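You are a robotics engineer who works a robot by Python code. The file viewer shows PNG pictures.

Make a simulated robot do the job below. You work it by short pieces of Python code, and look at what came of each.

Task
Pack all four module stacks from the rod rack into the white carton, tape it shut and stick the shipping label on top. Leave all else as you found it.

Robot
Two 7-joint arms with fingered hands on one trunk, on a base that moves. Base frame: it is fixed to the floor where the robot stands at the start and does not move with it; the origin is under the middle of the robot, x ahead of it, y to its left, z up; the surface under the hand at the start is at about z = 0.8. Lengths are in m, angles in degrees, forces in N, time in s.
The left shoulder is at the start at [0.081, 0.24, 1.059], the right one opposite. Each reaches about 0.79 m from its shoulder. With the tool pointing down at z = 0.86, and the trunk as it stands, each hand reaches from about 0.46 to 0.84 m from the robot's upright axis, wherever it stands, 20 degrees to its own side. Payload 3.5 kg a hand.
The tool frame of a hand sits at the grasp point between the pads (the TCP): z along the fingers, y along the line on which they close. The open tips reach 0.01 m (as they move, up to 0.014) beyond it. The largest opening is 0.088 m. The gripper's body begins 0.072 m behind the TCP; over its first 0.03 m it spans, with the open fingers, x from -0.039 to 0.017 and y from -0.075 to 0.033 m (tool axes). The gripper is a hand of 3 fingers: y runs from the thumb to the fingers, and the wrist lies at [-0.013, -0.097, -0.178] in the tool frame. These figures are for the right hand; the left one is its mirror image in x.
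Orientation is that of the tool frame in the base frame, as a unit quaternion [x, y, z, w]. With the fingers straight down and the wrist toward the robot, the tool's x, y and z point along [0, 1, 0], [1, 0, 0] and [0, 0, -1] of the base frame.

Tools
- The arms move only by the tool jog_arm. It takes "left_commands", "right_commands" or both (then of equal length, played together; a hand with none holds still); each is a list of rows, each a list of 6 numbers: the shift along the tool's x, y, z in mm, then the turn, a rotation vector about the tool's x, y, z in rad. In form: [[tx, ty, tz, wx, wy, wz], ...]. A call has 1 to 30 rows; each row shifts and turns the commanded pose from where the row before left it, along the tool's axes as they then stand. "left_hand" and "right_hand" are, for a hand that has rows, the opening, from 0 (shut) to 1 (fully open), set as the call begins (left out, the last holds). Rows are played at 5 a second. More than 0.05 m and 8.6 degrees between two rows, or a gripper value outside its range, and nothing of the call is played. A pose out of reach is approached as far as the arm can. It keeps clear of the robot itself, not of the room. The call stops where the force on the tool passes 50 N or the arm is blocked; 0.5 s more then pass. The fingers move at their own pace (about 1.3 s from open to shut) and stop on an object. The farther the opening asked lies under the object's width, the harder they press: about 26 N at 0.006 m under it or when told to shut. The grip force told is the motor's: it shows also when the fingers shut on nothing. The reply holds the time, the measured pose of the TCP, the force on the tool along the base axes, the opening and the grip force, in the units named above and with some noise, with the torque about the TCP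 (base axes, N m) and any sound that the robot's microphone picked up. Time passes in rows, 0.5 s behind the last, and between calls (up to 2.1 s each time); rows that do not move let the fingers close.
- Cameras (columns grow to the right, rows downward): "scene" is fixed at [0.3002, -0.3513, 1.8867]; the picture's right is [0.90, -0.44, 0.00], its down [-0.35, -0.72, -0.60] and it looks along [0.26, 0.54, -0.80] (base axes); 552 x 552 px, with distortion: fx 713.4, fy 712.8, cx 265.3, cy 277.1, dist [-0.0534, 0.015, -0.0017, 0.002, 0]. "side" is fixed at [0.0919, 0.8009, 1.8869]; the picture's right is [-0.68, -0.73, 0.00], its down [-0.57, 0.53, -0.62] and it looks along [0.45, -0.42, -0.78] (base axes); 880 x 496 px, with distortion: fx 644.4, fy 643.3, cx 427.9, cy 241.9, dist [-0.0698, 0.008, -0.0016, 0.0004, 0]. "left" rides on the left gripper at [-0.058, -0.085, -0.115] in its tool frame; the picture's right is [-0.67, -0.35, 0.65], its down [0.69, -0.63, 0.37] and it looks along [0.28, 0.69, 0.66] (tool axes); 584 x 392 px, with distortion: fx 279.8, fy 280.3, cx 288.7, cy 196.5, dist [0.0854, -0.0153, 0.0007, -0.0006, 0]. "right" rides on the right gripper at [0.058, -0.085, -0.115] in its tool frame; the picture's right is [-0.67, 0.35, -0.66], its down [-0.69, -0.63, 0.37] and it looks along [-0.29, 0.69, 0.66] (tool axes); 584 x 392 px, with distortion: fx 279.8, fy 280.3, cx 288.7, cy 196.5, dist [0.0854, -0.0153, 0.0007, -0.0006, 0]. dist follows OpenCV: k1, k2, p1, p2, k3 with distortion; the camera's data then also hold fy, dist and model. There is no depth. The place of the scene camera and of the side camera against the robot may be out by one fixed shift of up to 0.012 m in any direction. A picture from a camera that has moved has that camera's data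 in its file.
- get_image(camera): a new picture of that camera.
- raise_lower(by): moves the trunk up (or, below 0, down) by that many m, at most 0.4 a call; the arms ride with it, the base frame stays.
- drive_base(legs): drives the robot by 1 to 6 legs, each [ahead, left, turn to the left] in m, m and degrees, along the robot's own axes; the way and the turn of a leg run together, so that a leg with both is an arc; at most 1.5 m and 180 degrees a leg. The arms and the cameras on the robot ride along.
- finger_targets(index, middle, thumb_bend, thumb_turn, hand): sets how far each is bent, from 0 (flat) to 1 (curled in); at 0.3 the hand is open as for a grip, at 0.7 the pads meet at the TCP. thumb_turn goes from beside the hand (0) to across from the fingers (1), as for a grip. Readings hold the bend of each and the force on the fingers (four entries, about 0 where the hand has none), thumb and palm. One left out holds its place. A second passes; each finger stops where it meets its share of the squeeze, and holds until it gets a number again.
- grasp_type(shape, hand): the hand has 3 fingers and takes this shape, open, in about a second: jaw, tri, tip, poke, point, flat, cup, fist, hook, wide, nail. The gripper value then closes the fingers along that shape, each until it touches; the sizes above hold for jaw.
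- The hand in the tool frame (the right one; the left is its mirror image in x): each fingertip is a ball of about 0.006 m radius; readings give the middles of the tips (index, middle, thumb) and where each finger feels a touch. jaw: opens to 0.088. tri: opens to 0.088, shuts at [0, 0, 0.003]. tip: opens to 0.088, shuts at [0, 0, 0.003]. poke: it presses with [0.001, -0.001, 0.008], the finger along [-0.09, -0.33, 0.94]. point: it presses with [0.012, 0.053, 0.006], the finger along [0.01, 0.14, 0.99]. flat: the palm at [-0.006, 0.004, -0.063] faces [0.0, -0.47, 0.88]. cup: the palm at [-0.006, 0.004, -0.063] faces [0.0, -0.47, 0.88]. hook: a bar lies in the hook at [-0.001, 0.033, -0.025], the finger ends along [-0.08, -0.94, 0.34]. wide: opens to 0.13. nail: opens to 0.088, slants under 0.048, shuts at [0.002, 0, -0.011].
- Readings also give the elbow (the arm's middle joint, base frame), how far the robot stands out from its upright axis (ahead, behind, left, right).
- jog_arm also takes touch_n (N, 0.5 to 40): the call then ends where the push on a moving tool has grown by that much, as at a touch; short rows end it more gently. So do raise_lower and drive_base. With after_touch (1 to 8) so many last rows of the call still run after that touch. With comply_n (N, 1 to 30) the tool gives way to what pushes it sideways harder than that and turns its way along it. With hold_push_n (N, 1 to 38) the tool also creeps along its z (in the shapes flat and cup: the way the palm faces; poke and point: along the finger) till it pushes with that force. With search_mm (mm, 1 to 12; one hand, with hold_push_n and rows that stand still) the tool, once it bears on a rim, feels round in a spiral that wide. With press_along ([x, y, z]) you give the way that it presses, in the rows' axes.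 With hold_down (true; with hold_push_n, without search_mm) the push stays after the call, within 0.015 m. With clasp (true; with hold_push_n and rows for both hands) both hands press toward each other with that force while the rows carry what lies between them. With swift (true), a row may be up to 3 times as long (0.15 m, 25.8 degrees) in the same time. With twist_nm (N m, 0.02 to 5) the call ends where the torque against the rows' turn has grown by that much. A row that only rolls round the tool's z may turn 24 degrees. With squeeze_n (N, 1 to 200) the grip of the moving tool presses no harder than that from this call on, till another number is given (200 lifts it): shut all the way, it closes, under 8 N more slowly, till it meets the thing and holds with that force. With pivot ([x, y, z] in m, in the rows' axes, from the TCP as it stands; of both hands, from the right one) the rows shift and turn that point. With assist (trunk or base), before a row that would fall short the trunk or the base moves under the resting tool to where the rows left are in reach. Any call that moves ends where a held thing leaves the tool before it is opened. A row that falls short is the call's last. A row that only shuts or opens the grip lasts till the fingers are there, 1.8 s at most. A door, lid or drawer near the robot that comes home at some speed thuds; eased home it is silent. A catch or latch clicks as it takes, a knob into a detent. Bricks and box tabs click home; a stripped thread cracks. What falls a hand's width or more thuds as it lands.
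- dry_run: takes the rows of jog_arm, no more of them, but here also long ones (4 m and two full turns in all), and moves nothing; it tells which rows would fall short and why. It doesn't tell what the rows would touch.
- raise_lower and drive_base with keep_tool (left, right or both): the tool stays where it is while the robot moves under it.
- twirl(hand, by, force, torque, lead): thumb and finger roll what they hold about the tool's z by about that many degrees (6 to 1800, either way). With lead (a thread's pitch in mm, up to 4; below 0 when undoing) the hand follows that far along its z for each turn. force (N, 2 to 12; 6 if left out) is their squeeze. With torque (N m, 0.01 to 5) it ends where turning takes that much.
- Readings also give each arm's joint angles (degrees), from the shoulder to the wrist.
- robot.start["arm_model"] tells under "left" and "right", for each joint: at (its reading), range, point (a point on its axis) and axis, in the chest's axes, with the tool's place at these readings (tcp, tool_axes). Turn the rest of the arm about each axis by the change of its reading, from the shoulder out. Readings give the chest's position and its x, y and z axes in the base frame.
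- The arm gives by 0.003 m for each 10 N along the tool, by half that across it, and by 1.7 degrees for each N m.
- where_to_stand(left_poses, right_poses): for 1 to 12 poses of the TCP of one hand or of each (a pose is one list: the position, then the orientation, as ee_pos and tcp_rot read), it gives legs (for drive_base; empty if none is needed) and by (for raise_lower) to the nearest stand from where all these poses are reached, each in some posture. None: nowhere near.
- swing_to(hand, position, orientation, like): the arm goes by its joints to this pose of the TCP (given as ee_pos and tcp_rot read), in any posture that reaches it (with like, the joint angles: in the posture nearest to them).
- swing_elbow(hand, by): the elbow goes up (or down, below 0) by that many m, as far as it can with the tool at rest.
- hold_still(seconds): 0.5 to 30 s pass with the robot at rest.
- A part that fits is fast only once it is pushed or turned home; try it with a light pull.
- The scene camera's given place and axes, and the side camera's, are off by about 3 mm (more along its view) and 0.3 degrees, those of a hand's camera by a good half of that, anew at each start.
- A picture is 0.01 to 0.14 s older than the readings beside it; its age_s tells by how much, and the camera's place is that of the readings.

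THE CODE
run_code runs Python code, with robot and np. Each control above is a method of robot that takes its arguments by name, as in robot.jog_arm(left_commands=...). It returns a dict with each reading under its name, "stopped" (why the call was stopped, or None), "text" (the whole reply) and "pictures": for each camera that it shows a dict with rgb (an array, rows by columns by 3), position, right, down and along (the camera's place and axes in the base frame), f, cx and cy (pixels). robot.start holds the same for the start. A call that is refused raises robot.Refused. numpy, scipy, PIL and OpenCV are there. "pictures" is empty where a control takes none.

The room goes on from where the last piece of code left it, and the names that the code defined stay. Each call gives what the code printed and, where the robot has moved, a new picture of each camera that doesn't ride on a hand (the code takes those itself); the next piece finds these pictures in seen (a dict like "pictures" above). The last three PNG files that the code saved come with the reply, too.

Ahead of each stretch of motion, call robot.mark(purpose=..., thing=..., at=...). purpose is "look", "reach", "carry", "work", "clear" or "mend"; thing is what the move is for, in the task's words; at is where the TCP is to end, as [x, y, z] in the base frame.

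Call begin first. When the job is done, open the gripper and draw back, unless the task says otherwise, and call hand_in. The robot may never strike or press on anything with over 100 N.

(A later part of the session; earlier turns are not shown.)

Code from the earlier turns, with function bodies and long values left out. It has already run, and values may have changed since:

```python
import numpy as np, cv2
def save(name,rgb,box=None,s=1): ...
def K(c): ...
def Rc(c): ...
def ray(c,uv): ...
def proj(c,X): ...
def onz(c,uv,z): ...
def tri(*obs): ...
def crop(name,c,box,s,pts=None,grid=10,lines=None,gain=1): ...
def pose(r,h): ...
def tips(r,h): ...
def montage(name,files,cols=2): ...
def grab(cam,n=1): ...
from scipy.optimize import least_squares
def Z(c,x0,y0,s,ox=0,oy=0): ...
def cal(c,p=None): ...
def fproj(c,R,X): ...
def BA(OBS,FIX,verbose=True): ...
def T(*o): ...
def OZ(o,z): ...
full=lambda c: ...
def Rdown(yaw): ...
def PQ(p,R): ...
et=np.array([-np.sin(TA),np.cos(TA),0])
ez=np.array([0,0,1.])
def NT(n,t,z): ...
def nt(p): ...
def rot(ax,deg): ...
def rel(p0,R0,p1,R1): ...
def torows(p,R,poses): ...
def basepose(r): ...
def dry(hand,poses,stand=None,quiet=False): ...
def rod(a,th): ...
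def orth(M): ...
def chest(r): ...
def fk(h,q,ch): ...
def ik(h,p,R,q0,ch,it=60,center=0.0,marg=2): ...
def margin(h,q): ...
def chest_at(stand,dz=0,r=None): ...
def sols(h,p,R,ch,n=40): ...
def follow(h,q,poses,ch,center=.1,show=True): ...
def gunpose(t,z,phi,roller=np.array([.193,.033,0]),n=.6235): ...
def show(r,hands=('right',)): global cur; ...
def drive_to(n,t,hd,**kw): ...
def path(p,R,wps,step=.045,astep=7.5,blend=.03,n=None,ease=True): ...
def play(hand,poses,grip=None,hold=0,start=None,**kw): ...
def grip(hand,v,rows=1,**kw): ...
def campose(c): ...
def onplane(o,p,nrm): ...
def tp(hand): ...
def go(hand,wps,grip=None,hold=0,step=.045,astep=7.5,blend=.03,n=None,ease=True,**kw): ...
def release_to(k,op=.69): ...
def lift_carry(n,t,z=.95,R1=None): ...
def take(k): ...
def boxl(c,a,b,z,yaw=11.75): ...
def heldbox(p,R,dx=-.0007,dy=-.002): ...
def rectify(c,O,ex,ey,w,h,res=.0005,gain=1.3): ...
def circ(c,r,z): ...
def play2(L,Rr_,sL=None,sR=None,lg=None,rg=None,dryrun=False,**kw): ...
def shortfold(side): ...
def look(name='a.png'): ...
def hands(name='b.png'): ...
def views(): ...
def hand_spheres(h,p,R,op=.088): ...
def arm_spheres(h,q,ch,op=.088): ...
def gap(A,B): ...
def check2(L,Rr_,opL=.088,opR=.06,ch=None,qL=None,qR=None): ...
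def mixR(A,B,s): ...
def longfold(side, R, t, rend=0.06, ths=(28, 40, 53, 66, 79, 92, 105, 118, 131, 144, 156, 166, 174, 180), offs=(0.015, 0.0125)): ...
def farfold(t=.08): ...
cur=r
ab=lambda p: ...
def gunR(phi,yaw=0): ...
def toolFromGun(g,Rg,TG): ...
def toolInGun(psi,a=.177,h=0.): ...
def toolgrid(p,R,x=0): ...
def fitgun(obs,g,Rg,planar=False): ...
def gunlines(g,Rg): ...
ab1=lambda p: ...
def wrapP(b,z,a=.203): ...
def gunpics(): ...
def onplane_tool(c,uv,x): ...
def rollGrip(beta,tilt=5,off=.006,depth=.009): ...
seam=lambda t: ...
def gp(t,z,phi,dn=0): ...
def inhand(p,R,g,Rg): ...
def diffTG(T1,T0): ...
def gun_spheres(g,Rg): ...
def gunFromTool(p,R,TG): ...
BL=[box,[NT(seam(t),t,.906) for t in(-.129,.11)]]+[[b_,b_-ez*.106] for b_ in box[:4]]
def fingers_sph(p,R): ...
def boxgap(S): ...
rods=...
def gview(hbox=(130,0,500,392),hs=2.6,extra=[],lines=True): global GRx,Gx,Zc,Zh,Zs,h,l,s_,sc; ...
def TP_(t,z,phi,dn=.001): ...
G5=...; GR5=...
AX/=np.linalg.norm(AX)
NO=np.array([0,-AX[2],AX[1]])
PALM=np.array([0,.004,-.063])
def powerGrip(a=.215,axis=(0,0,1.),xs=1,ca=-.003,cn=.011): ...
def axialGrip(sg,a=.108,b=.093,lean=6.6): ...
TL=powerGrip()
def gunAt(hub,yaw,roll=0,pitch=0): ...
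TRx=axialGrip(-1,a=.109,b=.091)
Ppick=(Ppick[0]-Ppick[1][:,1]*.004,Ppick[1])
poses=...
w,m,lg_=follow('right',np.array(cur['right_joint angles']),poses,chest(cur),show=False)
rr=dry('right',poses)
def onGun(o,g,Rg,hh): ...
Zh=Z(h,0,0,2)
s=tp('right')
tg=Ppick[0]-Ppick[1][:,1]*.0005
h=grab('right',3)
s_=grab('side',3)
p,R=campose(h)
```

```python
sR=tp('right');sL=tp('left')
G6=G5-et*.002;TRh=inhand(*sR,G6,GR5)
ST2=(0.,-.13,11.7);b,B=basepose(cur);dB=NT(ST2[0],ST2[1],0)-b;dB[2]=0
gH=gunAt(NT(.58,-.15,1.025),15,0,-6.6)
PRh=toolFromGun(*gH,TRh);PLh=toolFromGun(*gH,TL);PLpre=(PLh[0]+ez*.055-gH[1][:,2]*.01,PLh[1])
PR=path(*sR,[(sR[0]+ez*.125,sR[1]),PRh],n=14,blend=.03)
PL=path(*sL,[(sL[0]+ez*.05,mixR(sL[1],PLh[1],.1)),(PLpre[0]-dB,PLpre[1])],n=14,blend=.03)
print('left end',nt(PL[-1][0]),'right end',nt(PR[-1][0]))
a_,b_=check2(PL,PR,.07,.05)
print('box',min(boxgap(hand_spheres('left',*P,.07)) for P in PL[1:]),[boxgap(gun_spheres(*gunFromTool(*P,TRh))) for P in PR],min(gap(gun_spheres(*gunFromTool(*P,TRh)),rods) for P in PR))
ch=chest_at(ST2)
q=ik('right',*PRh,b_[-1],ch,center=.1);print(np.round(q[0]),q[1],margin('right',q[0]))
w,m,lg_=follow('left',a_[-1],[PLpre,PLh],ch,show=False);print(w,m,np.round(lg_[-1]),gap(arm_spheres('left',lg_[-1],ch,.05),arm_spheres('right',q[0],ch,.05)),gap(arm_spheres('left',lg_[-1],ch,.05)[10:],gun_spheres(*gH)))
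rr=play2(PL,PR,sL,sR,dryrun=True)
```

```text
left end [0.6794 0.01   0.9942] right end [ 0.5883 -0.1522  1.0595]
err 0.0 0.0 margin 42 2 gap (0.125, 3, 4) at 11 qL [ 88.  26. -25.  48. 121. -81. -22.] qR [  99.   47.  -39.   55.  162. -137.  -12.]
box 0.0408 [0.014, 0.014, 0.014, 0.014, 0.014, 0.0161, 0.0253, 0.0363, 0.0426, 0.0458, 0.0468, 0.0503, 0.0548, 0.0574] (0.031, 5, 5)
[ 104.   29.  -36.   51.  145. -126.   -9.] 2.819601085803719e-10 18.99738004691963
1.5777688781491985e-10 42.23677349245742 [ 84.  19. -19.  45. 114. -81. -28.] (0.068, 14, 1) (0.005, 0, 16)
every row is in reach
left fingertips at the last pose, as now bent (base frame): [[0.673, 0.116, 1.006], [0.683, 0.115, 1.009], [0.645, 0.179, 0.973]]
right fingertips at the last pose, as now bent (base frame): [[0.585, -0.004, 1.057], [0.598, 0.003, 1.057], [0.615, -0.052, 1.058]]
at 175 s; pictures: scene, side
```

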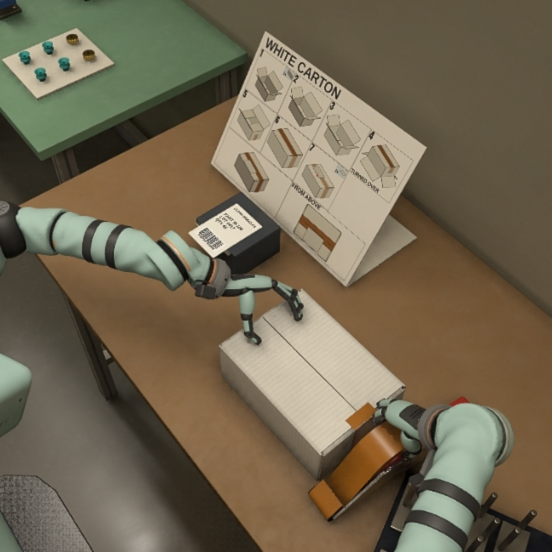

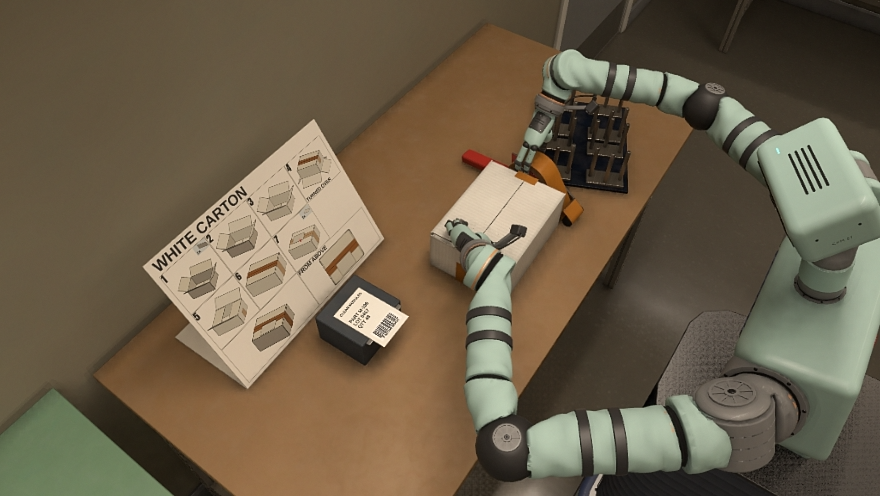

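```python
gH=gunAt(NT(.56,-.15,1.02),8,0,-6.6)
PRh=toolFromGun(*gH,TRh);PLh=toolFromGun(*gH,TL);PLpre=(PLh[0]+ez*.055-gH[1][:,2]*.01,PLh[1])
PR=path(*sR,[(sR[0]+ez*.125,sR[1]),PRh],n=14,blend=.03)
PL=path(*sL,[(sL[0]+ez*.05,mixR(sL[1],PLh[1],.1)),(PLpre[0]-dB,PLpre[1])],n=14,blend=.03)
a_,b_=check2(PL,PR,.07,.05)
print(min(boxgap(gun_spheres(*gunFromTool(*P,TRh))) for P in PR))
robot.mark(purpose='mend',thing='tape gun: lift it for a grip on its handle',at=[float(x) for x in PRh[0]])
r=play2(PL,PR,sL,sR)
h=grab('right',3);sc=grab('scene',3);s_=grab('side',3);l=grab('left',3)
Gx,GRx=gunFromTool(*campose(h),TRh)
crop('a.png',cal(h),(0,0,584,392),2,gain=1.4,lines=gunlines(Gx,GRx))
crop('b.png',cal(s_),(410,40,660,300),4,gain=1.3,lines=gunlines(Gx,GRx))
crop('c.png',cal(l),(0,0,584,392),2,gain=1.4,lines=gunlines(Gx,GRx))
```

```text
err 0.0 0.0 margin 40 8 gap (0.111, 3, 4) at 12 qL [ 88.  23. -21.  47. 123. -89. -24.] qR [  93.   52.  -35.   69.  156. -128.   -6.]
0.014
t 179.4 stopped: None | base [-0.0068, 0.0217, 11.2]
left ntz [ 0.6582 -0.0032  0.986 ] z [-0.04 -0.48 -0.87] y [ 0.18 -0.86  0.47] F [-0.6 -0.2 -0.5] M [0.   0.02 0.05] w 0.0611 g 0.1 ff [0.1, 0.0, 0.0, 0.0, 0.0, 0.0] q [ 90  29 -36  50 134 -80 -27]
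right ntz [ 0.5635 -0.1516  1.0554] z [ 0.   -0.01 -1.  ] y [-0.13  0.99 -0.01] F [-0.  -0.5 -3.3] M [-0.03 -0.03 -0.02] w 0.0397 g 26.4 ff [15.9, 9.2, 0.0, 0.1, 25.1, 0.1] q [ 103   61  -58   72  162 -111  -20]
  > right_touch: [[0.0048, 0.0282, 0.0038], [-0.009, 0.0282, 0.0045], [-0.0003, -0.0218, 0.0018]]
  > left joints allow a turn about the tool's z of: [10.0, -150.0]
  > right joints allow a turn about the tool's z of: [190.0, 0.0]
at 179 s; pictures: scene, side, a.png, b.png, c.png
```

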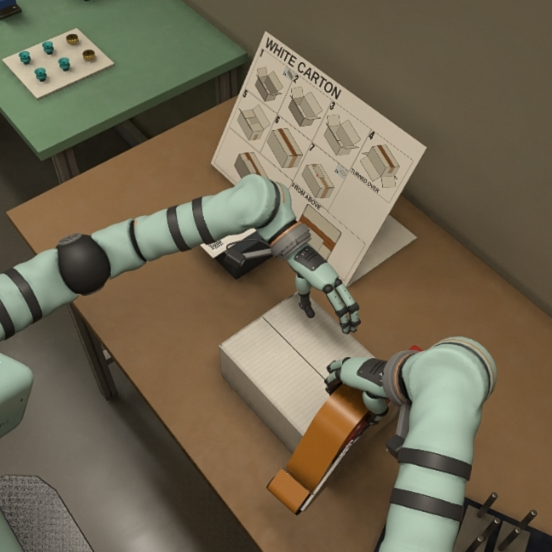

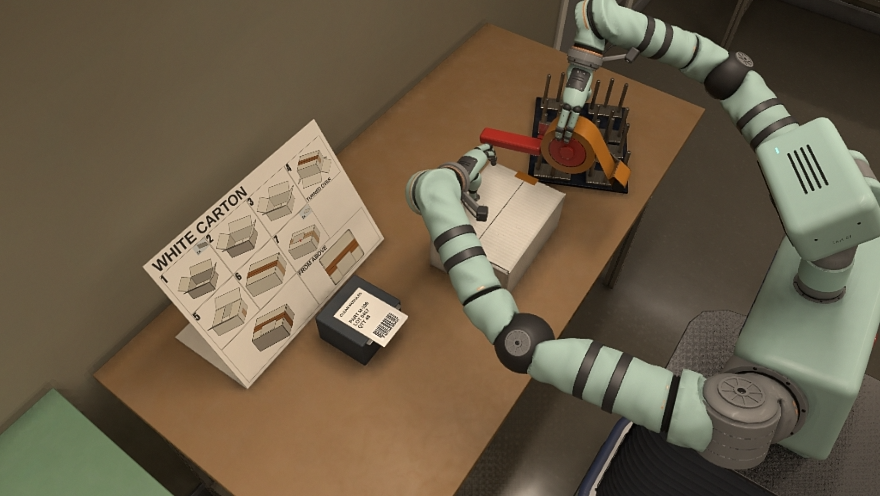

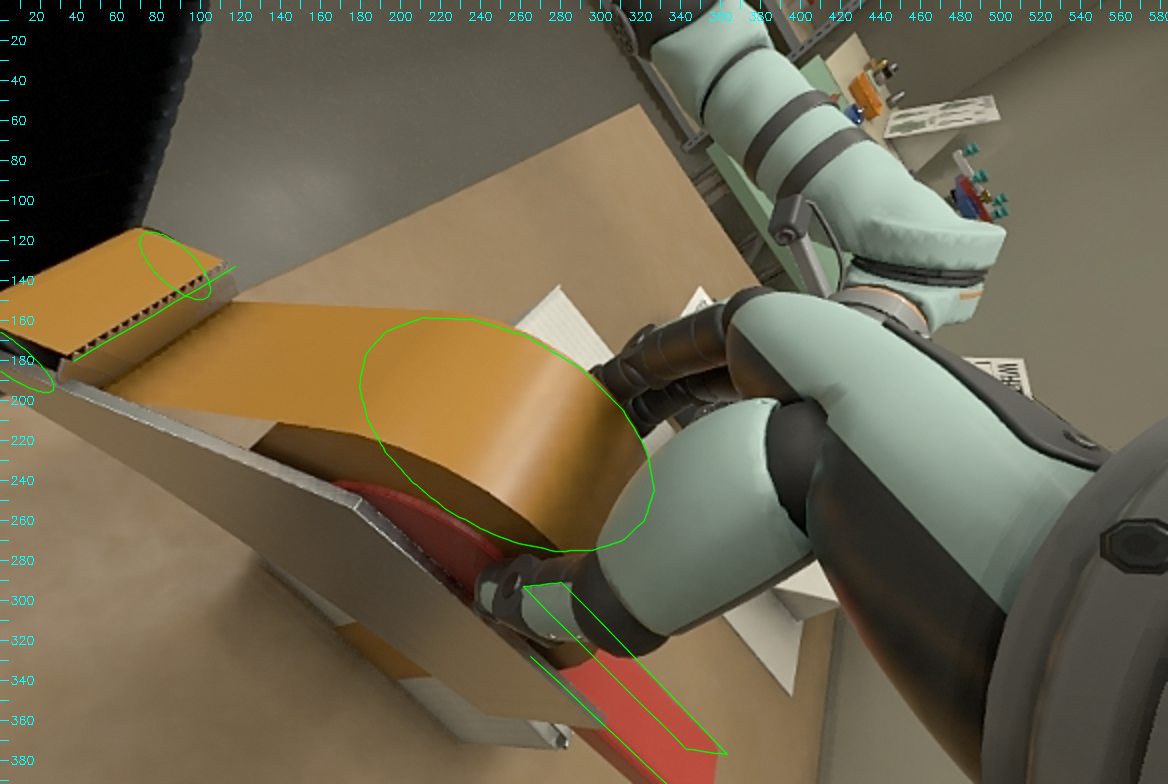

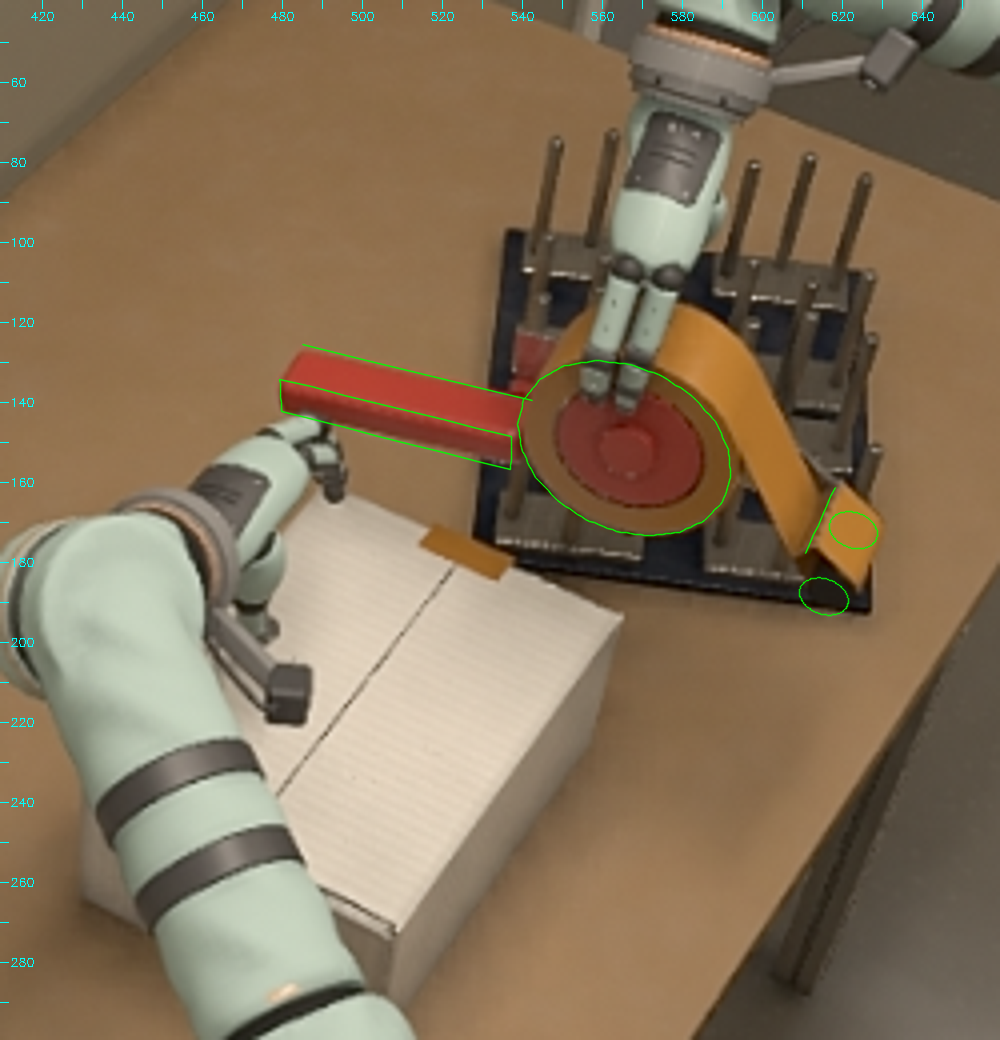

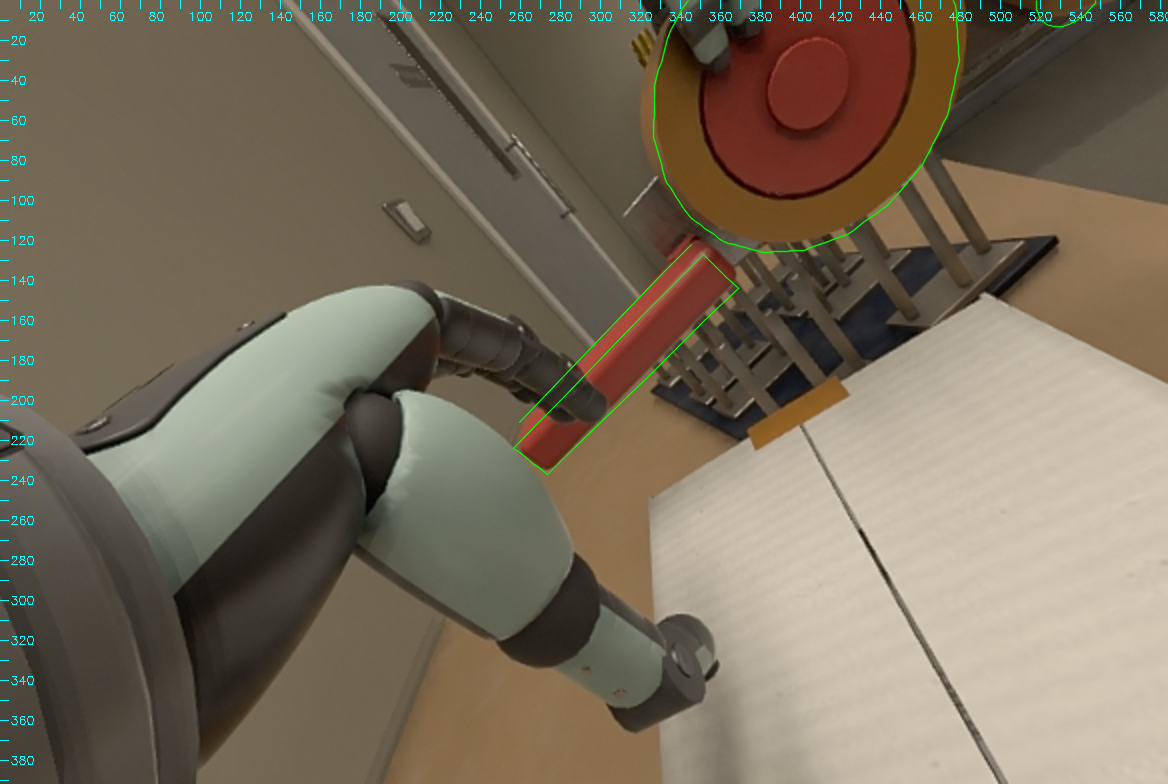

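```python
robot.mark(purpose='reach',thing='tape gun handle',at=[float(x) for x in PLh[0]])
r=show(robot.grasp_type(shape='hook',hand='left'),('left',))
def palmco(v): v=np.array(v)-PALM;return np.round([v[0],v@AX,v@NO],4)
print(cur['left_bend'],cur['left_fingertips'],[palmco(v) for v in cur['left_fingertips']])
h=grab('right',3);sc=grab('scene',3);s_=grab('side',3);l=grab('left',3)
pL,RL=campose(l)
def pc2w(p,R,x,a,n): return p+R@(PALM+[x,0,0]+AX*a+NO*n)
def handleLines(p,R,ca=-.003,cn=.011,xs=(-.05,0,.05)):
    return [[pc2w(p,R,x,ca+a,cn+n) for a,n in[(-.015,-.011),(.015,-.011),(.015,.011),(-.015,.011),(-.015,-.011)]] for x in xs]
crop('a.png',cal(l),(0,60,400,392),2.8,gain=1.5,lines=handleLines(pL,RL),pts=[pL+RL@np.array(v) for v in cur['left_fingertips']])
crop('b.png',cal(sc),(250,200,400,350),7,gain=1.3,lines=handleLines(pL,RL),pts=[pL+RL@np.array(v) for v in cur['left_fingertips']])
crop('c.png',cal(s_),(420,120,540,240),8,gain=1.3,lines=handleLines(pL,RL),pts=[pL+RL@np.array(v) for v in cur['left_fingertips']])
```

```text
t 181.0 stopped: None | base [-0.0068, 0.0217, 11.2]
left ntz [ 0.6584 -0.0034  0.9858] z [-0.04 -0.48 -0.87] y [ 0.18 -0.86  0.47] F [0.3 0.6 0.5] M [-0.01 -0.02 -0.01] w 0.04 g 0.0 ff [0.1, 0.0, 0.0, 0.1, 0.0, 0.0] q [ 90  29 -36  49 135 -80 -27]
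  > right_touch: [[0.0057, 0.0276, 0.0052], [-0.0092, 0.0274, 0.0041], [0.0001, -0.0216, 0.0009]]
[0.57, 0.49, 0.77, 0.18] [[-0.0067, 0.0292, -0.0121], [0.0088, 0.034, -0.0059], [-0.0408, 0.0408, -0.0348]] [array([-0.0067,  0.0462,  0.033 ]), array([0.0088, 0.0534, 0.0362]), array([-0.0408,  0.0457,  0.0075])]
at 181 s; pictures: scene, side, a.png, b.png, c.png
```

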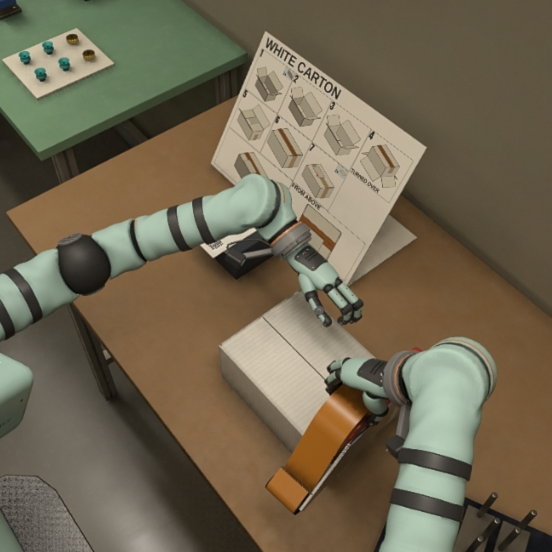

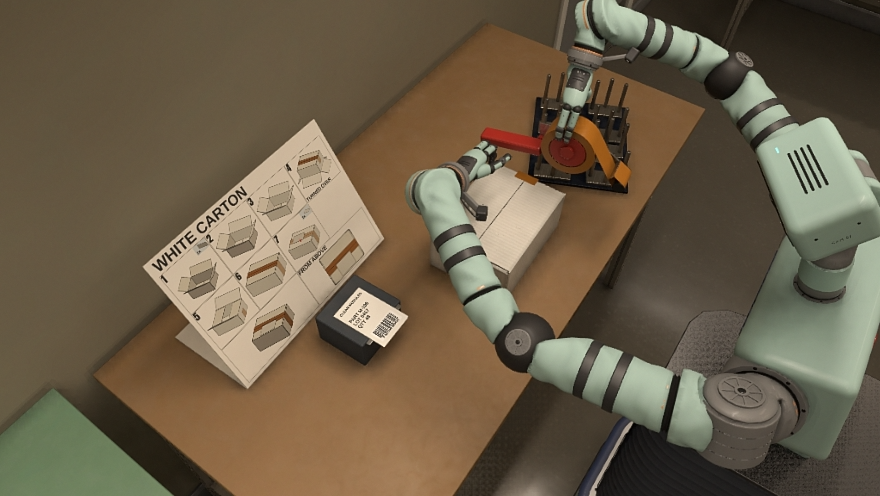

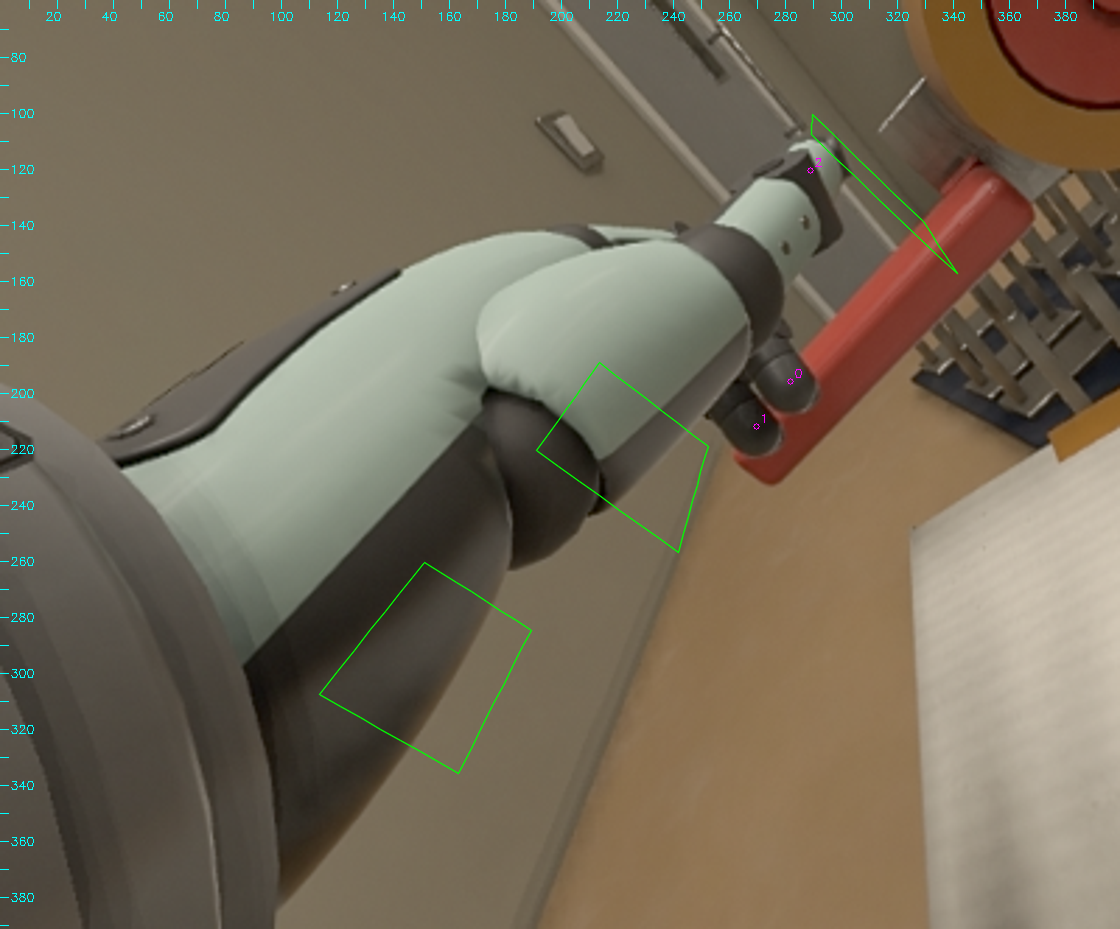

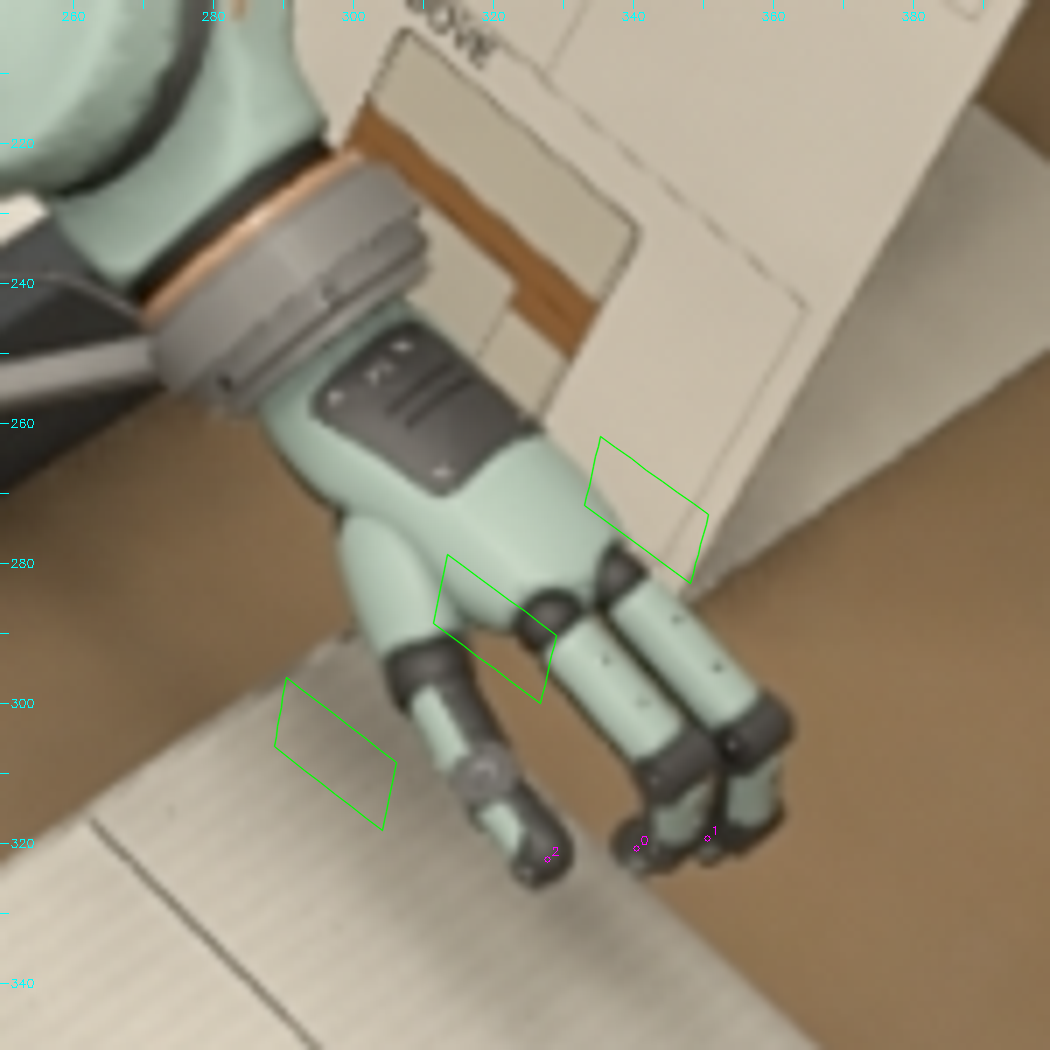

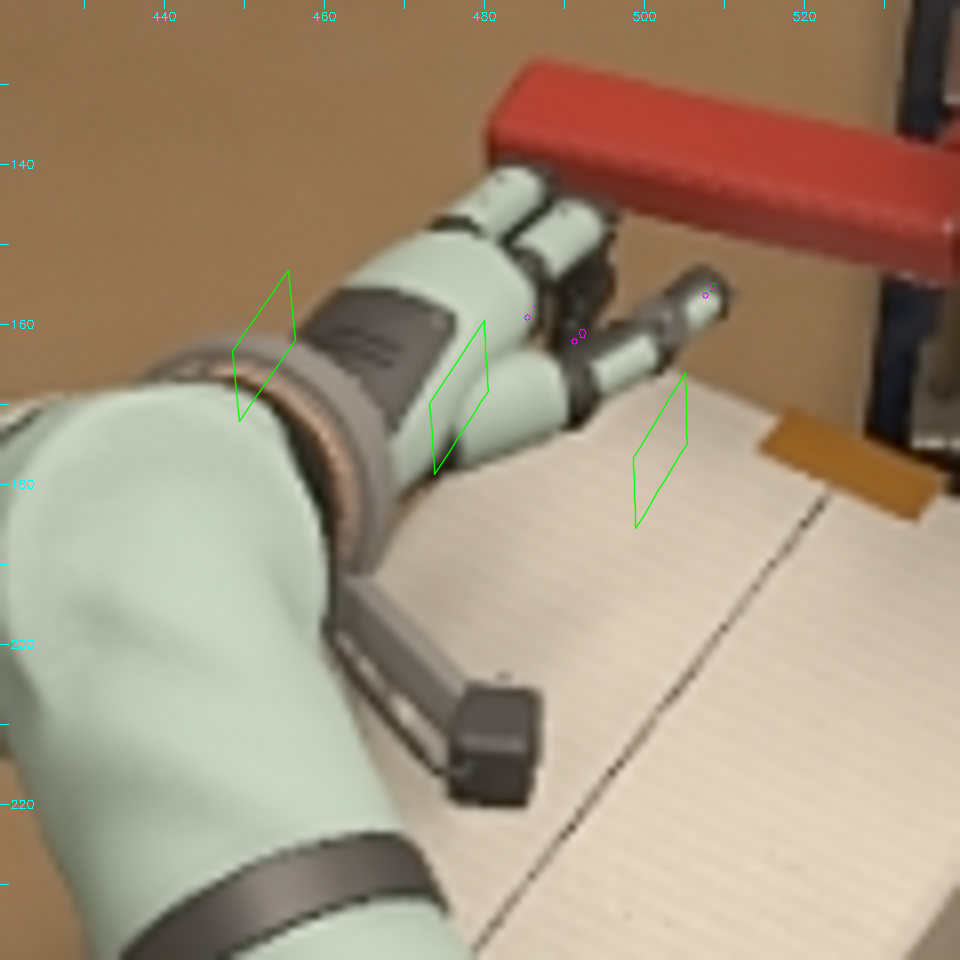

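```python
r=show(robot.finger_targets(thumb_bend=0.05,thumb_turn=1.0,hand='left'),('left',))
print(cur['left_bend'],cur['left_shape'],[palmco(v) for v in cur['left_fingertips']])
sc=grab('scene',3);s_=grab('side',3);l=grab('left',3)
pL,RL=campose(l)
crop('a.png',cal(l),(0,60,400,392),2.8,gain=1.5,lines=handleLines(pL,RL,ca=0,xs=(-.02,0,.02)),pts=[pL+RL@np.array(v) for v in cur['left_fingertips']])
crop('b.png',cal(sc),(250,200,400,350),7,gain=1.3,lines=handleLines(pL,RL,ca=0,xs=(-.02,0)),pts=[pL+RL@np.array(v) for v in cur['left_fingertips']])
Gx,GRx=gunFromTool(*tp('right'),TRh)
pa=pL+dB
print('after drive: handle centre in palm coords',palmco(RL.T@(Gx+GRx@[.21,.0315,0]-pa)))
```

```text
t 182.3 stopped: None | base [-0.0068, 0.0217, 11.2]
left ntz [ 0.6583 -0.0034  0.9858] z [-0.04 -0.48 -0.87] y [ 0.18 -0.86  0.47] F [-0.   0.8 -0.8] M [ 0.02  0.03 -0.02] w 0.0809 g 0.0 ff [0.0, 0.0, 0.1, 0.0, 0.0, 0.0] q [ 90  29 -36  49 135 -80 -27]
  > left_mean force: [0.09, 0.08, 0.11]
  > right_mean force: [0.13, 0.04, -4.1]
  > right_touch: [[0.0049, 0.0281, 0.0041], [-0.0093, 0.0282, 0.004], [-0.0001, -0.0221, 0.0028]]
[0.59, 0.52, 0.27, 0.36] fingers [array([-0.0076,  0.0444,  0.0325]), array([0.0088, 0.0495, 0.0359]), array([-0.0667, -0.026 ,  0.0571])]
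after drive: handle centre in palm coords [-0.0009  0.0031  0.0652]
at 182 s; pictures: scene, side, a.png, b.png
```

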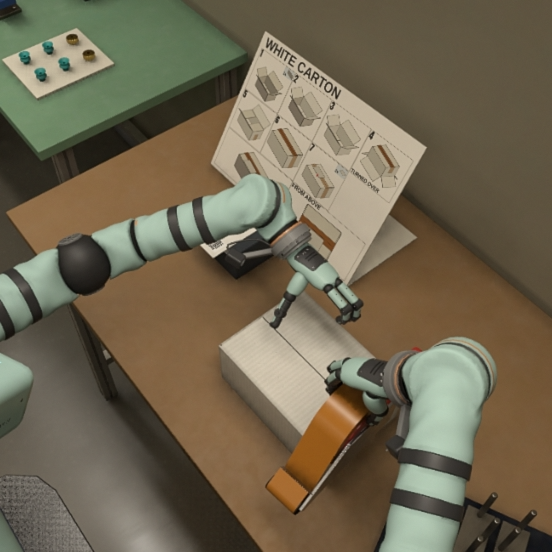

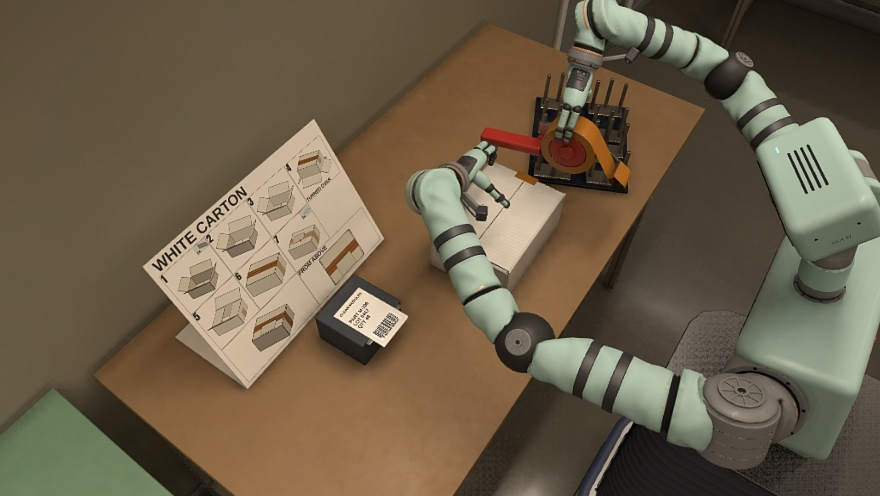

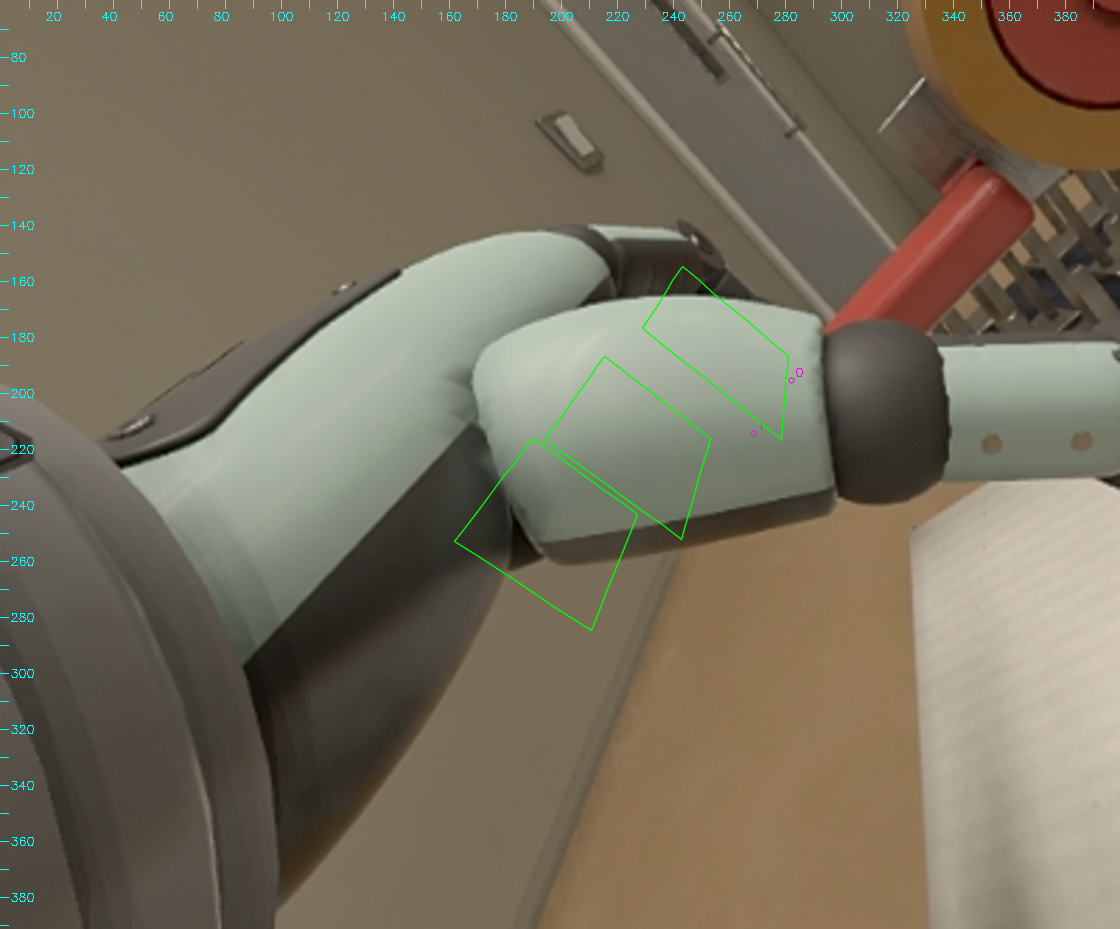

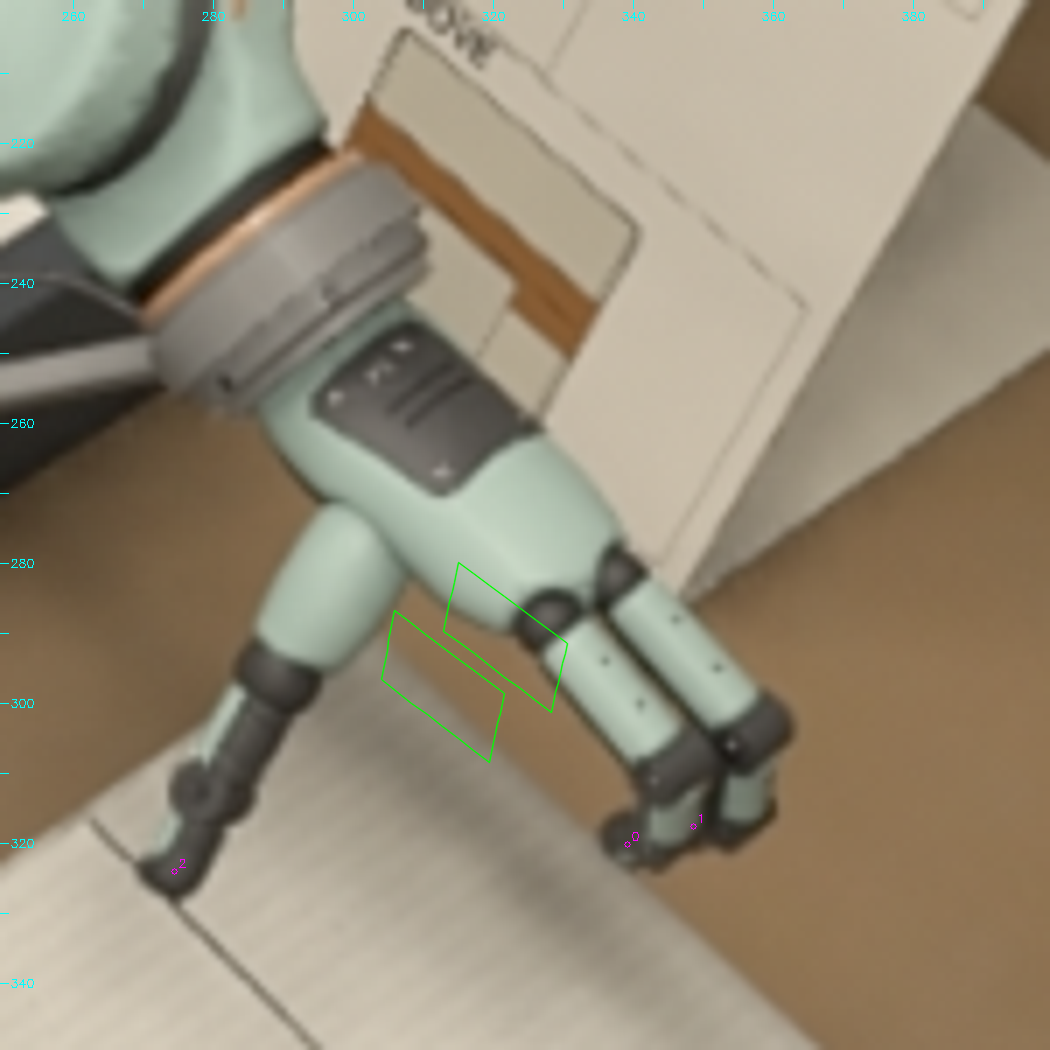

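```python
r=show(robot.hold_still(seconds=0.5),('left',))
print(cur['left_bend'],cur['left_shape'],[palmco(v) for v in cur['left_fingertips']])
sc=grab('scene',3);l=grab('left',3)
pL,RL=campose(l)
crop('a.png',cal(l),(0,60,400,392),2.8,gain=1.5,lines=handleLines(pL,RL,ca=0,xs=(-.02,0,.02)),pts=[pL+RL@np.array(v) for v in cur['left_fingertips']])
crop('b.png',cal(sc),(250,200,400,350),7,gain=1.3,lines=handleLines(pL,RL,ca=0,xs=(-.02,0)),pts=[pL+RL@np.array(v) for v in cur['left_fingertips']])
```

```text
t 182.8 stopped: None | base [-0.0068, 0.0217, 11.2]
left ntz [ 0.6583 -0.0034  0.9858] z [-0.04 -0.48 -0.87] y [ 0.18 -0.86  0.47] F [ 0.6  0.6 -0.8] M [0.03 0.   0.01] w 0.0842 g 0.0 ff [0.0, 0.0, 0.1, 0.1, 0.0, 0.1] q [ 90  29 -36  49 135 -80 -27]
  > left_mean force: [-0.24, 0.32, 0.14]
  > right_mean force: [0.19, 0.01, -4.37]
  > right_touch: [[0.0046, 0.0279, 0.0039], [-0.0093, 0.0281, 0.0043], [-0.0002, -0.0223, 0.0021]]
[0.59, 0.52, 0.09, 0.58] fingers [array([-0.0076,  0.0444,  0.0325]), array([0.0088, 0.0495, 0.0359]), array([-0.0497, -0.0358,  0.0715])]
at 183 s; pictures: scene, side, a.png, b.png
```

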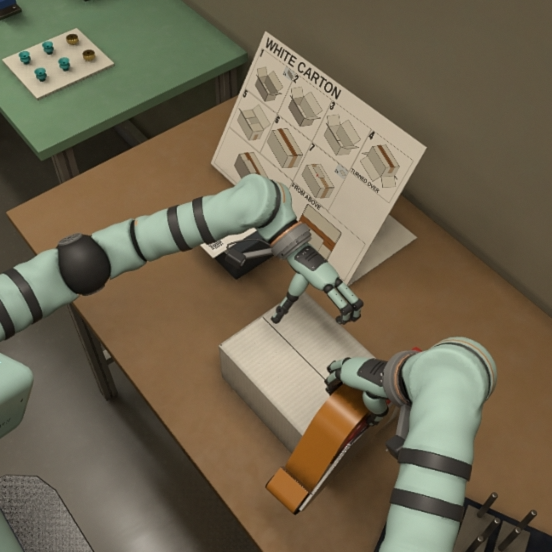

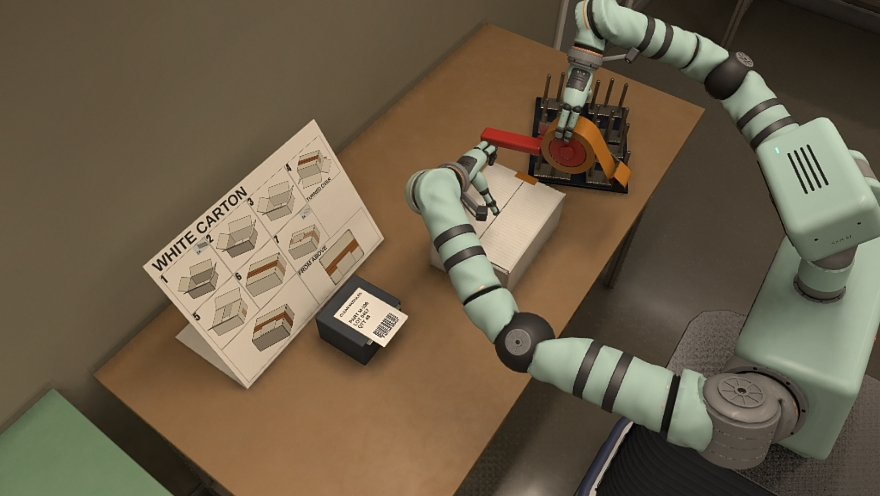

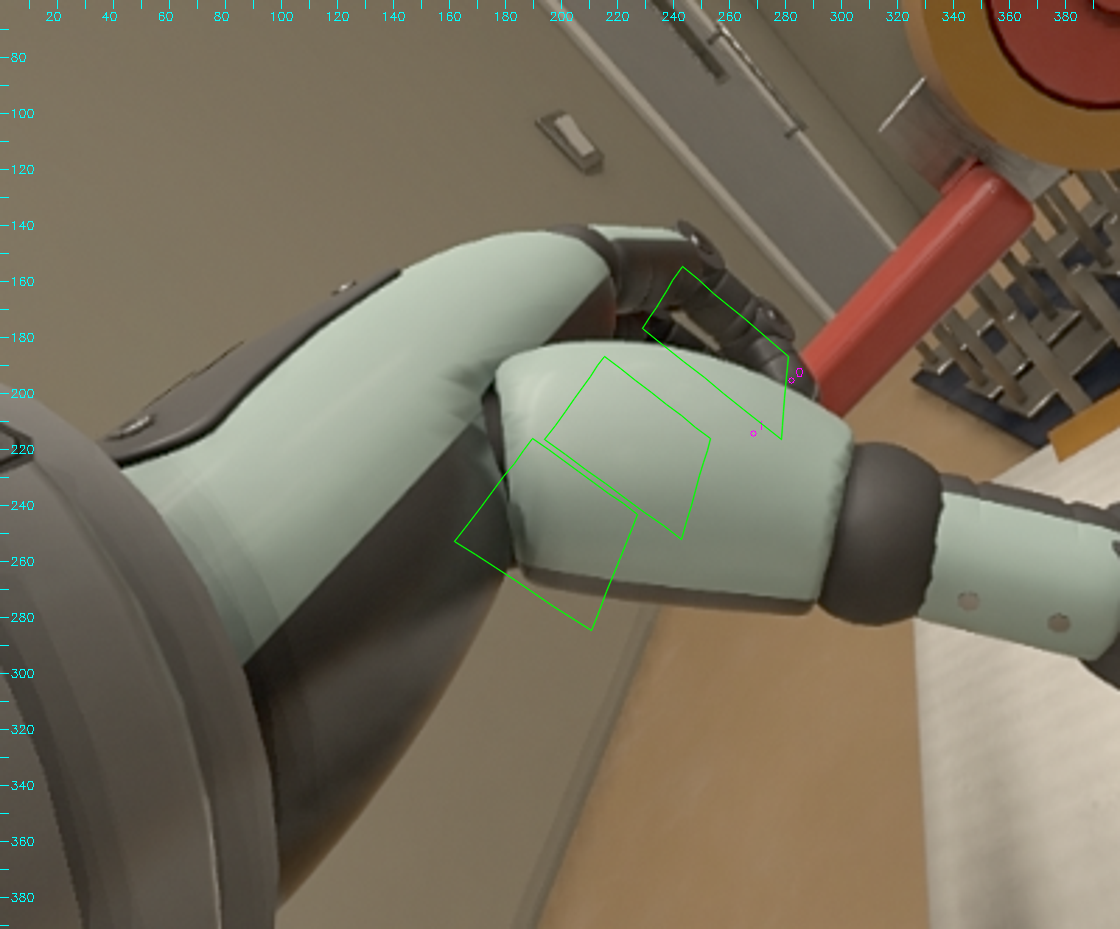

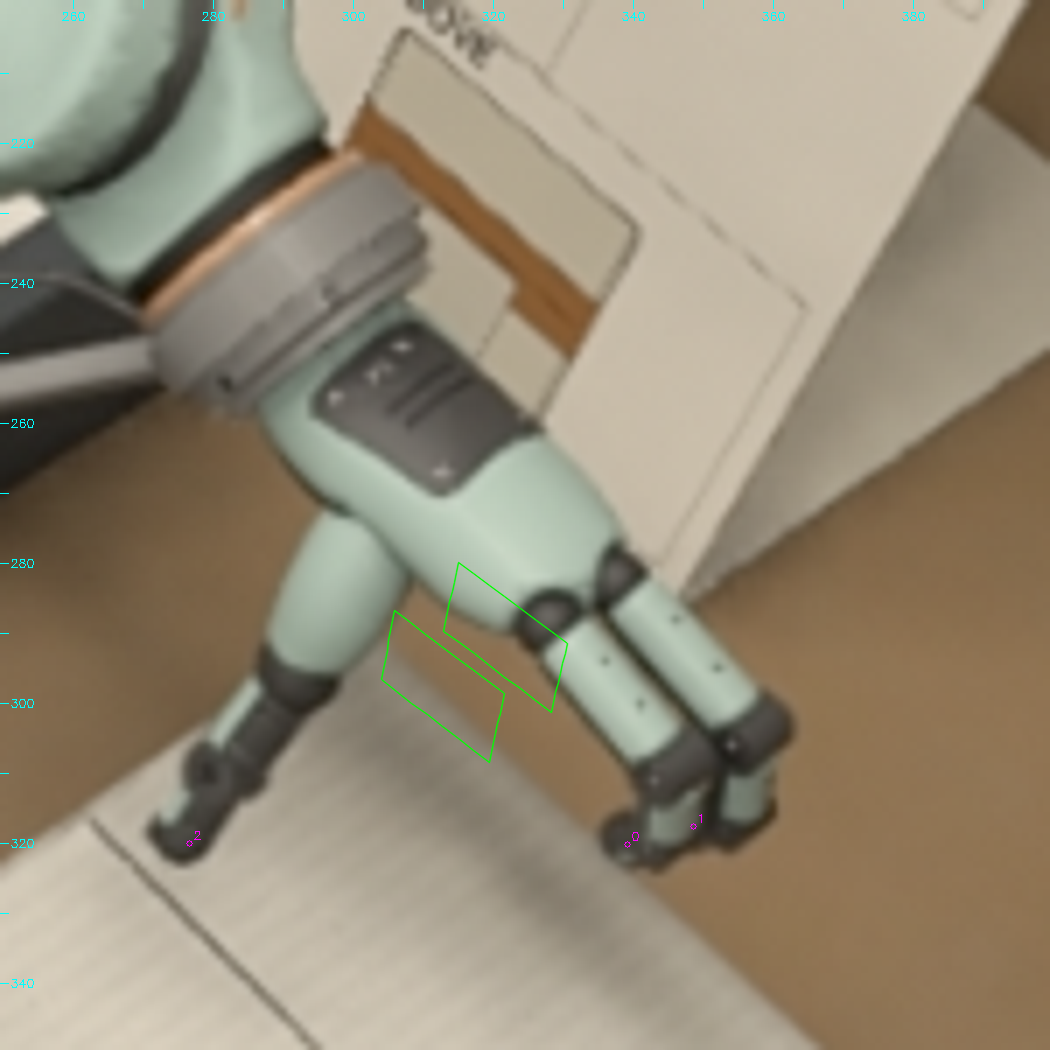

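```python
r=drive_to(0.,-.118,11.7,keep_tool='right')
print(cur['left_bend'],cur['left_shape'],[palmco(v) for v in cur['left_fingertips']])
h=grab('right',3);sc=grab('scene',3);s_=grab('side',3);l=grab('left',3)
pL,RL=campose(l);Gx,GRx=gunFromTool(*campose(h),TRh)
print('handle centre in palm coords',palmco(RL.T@(Gx+GRx@[.21,.0315,0]-pL)))
crop('a.png',cal(l),(100,0,584,392),2.4,gain=1.5,lines=gunlines(Gx,GRx))
crop('b.png',cal(s_),(440,70,640,220),5.5,gain=1.3,lines=gunlines(Gx,GRx))
crop('c.png',cal(h),(0,0,584,392),2,gain=1.4,lines=gunlines(Gx,GRx))
```

```text
t 186.3 stopped: None | base [0.0236, -0.1145, 11.8]
right ntz [ 0.564  -0.1536  1.0549] z [ 0. -0. -1.] y [-0.13  0.99 -0.  ] F [ 0.1  0.2 -4.1] M [-0.01  0.01 -0.01] w 0.0397 g 26.0 ff [16.0, 9.0, 0.0, 0.0, 24.9, 0.1] q [ 108   45  -59   70  151 -101  -13]
left ntz [ 0.6621 -0.1397  0.9861] z [-0.03 -0.48 -0.87] y [ 0.18 -0.86  0.47] F [-0.8  0.9  0. ] M [-0.04 -0.04  0.02] w 0.0775 g 0.0 ff [0.0, 0.0, 0.0, 0.0, 0.0, 0.2] q [ 90  29 -36  49 135 -80 -27]
  > right_touch: [[0.0056, 0.0284, 0.0025], [-0.0091, 0.0277, 0.0043], [0.001, -0.0218, 0.0018]]
[0.59, 0.52, 0.0, 0.9] fingers [array([-0.0076,  0.0444,  0.0325]), array([0.0088, 0.0495, 0.0359]), array([-0.0009, -0.0332,  0.0831])]
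handle centre in palm coords [-0.004   0.0225  0.0659]
at 186 s; pictures: scene, side, a.png, b.png, c.png
```

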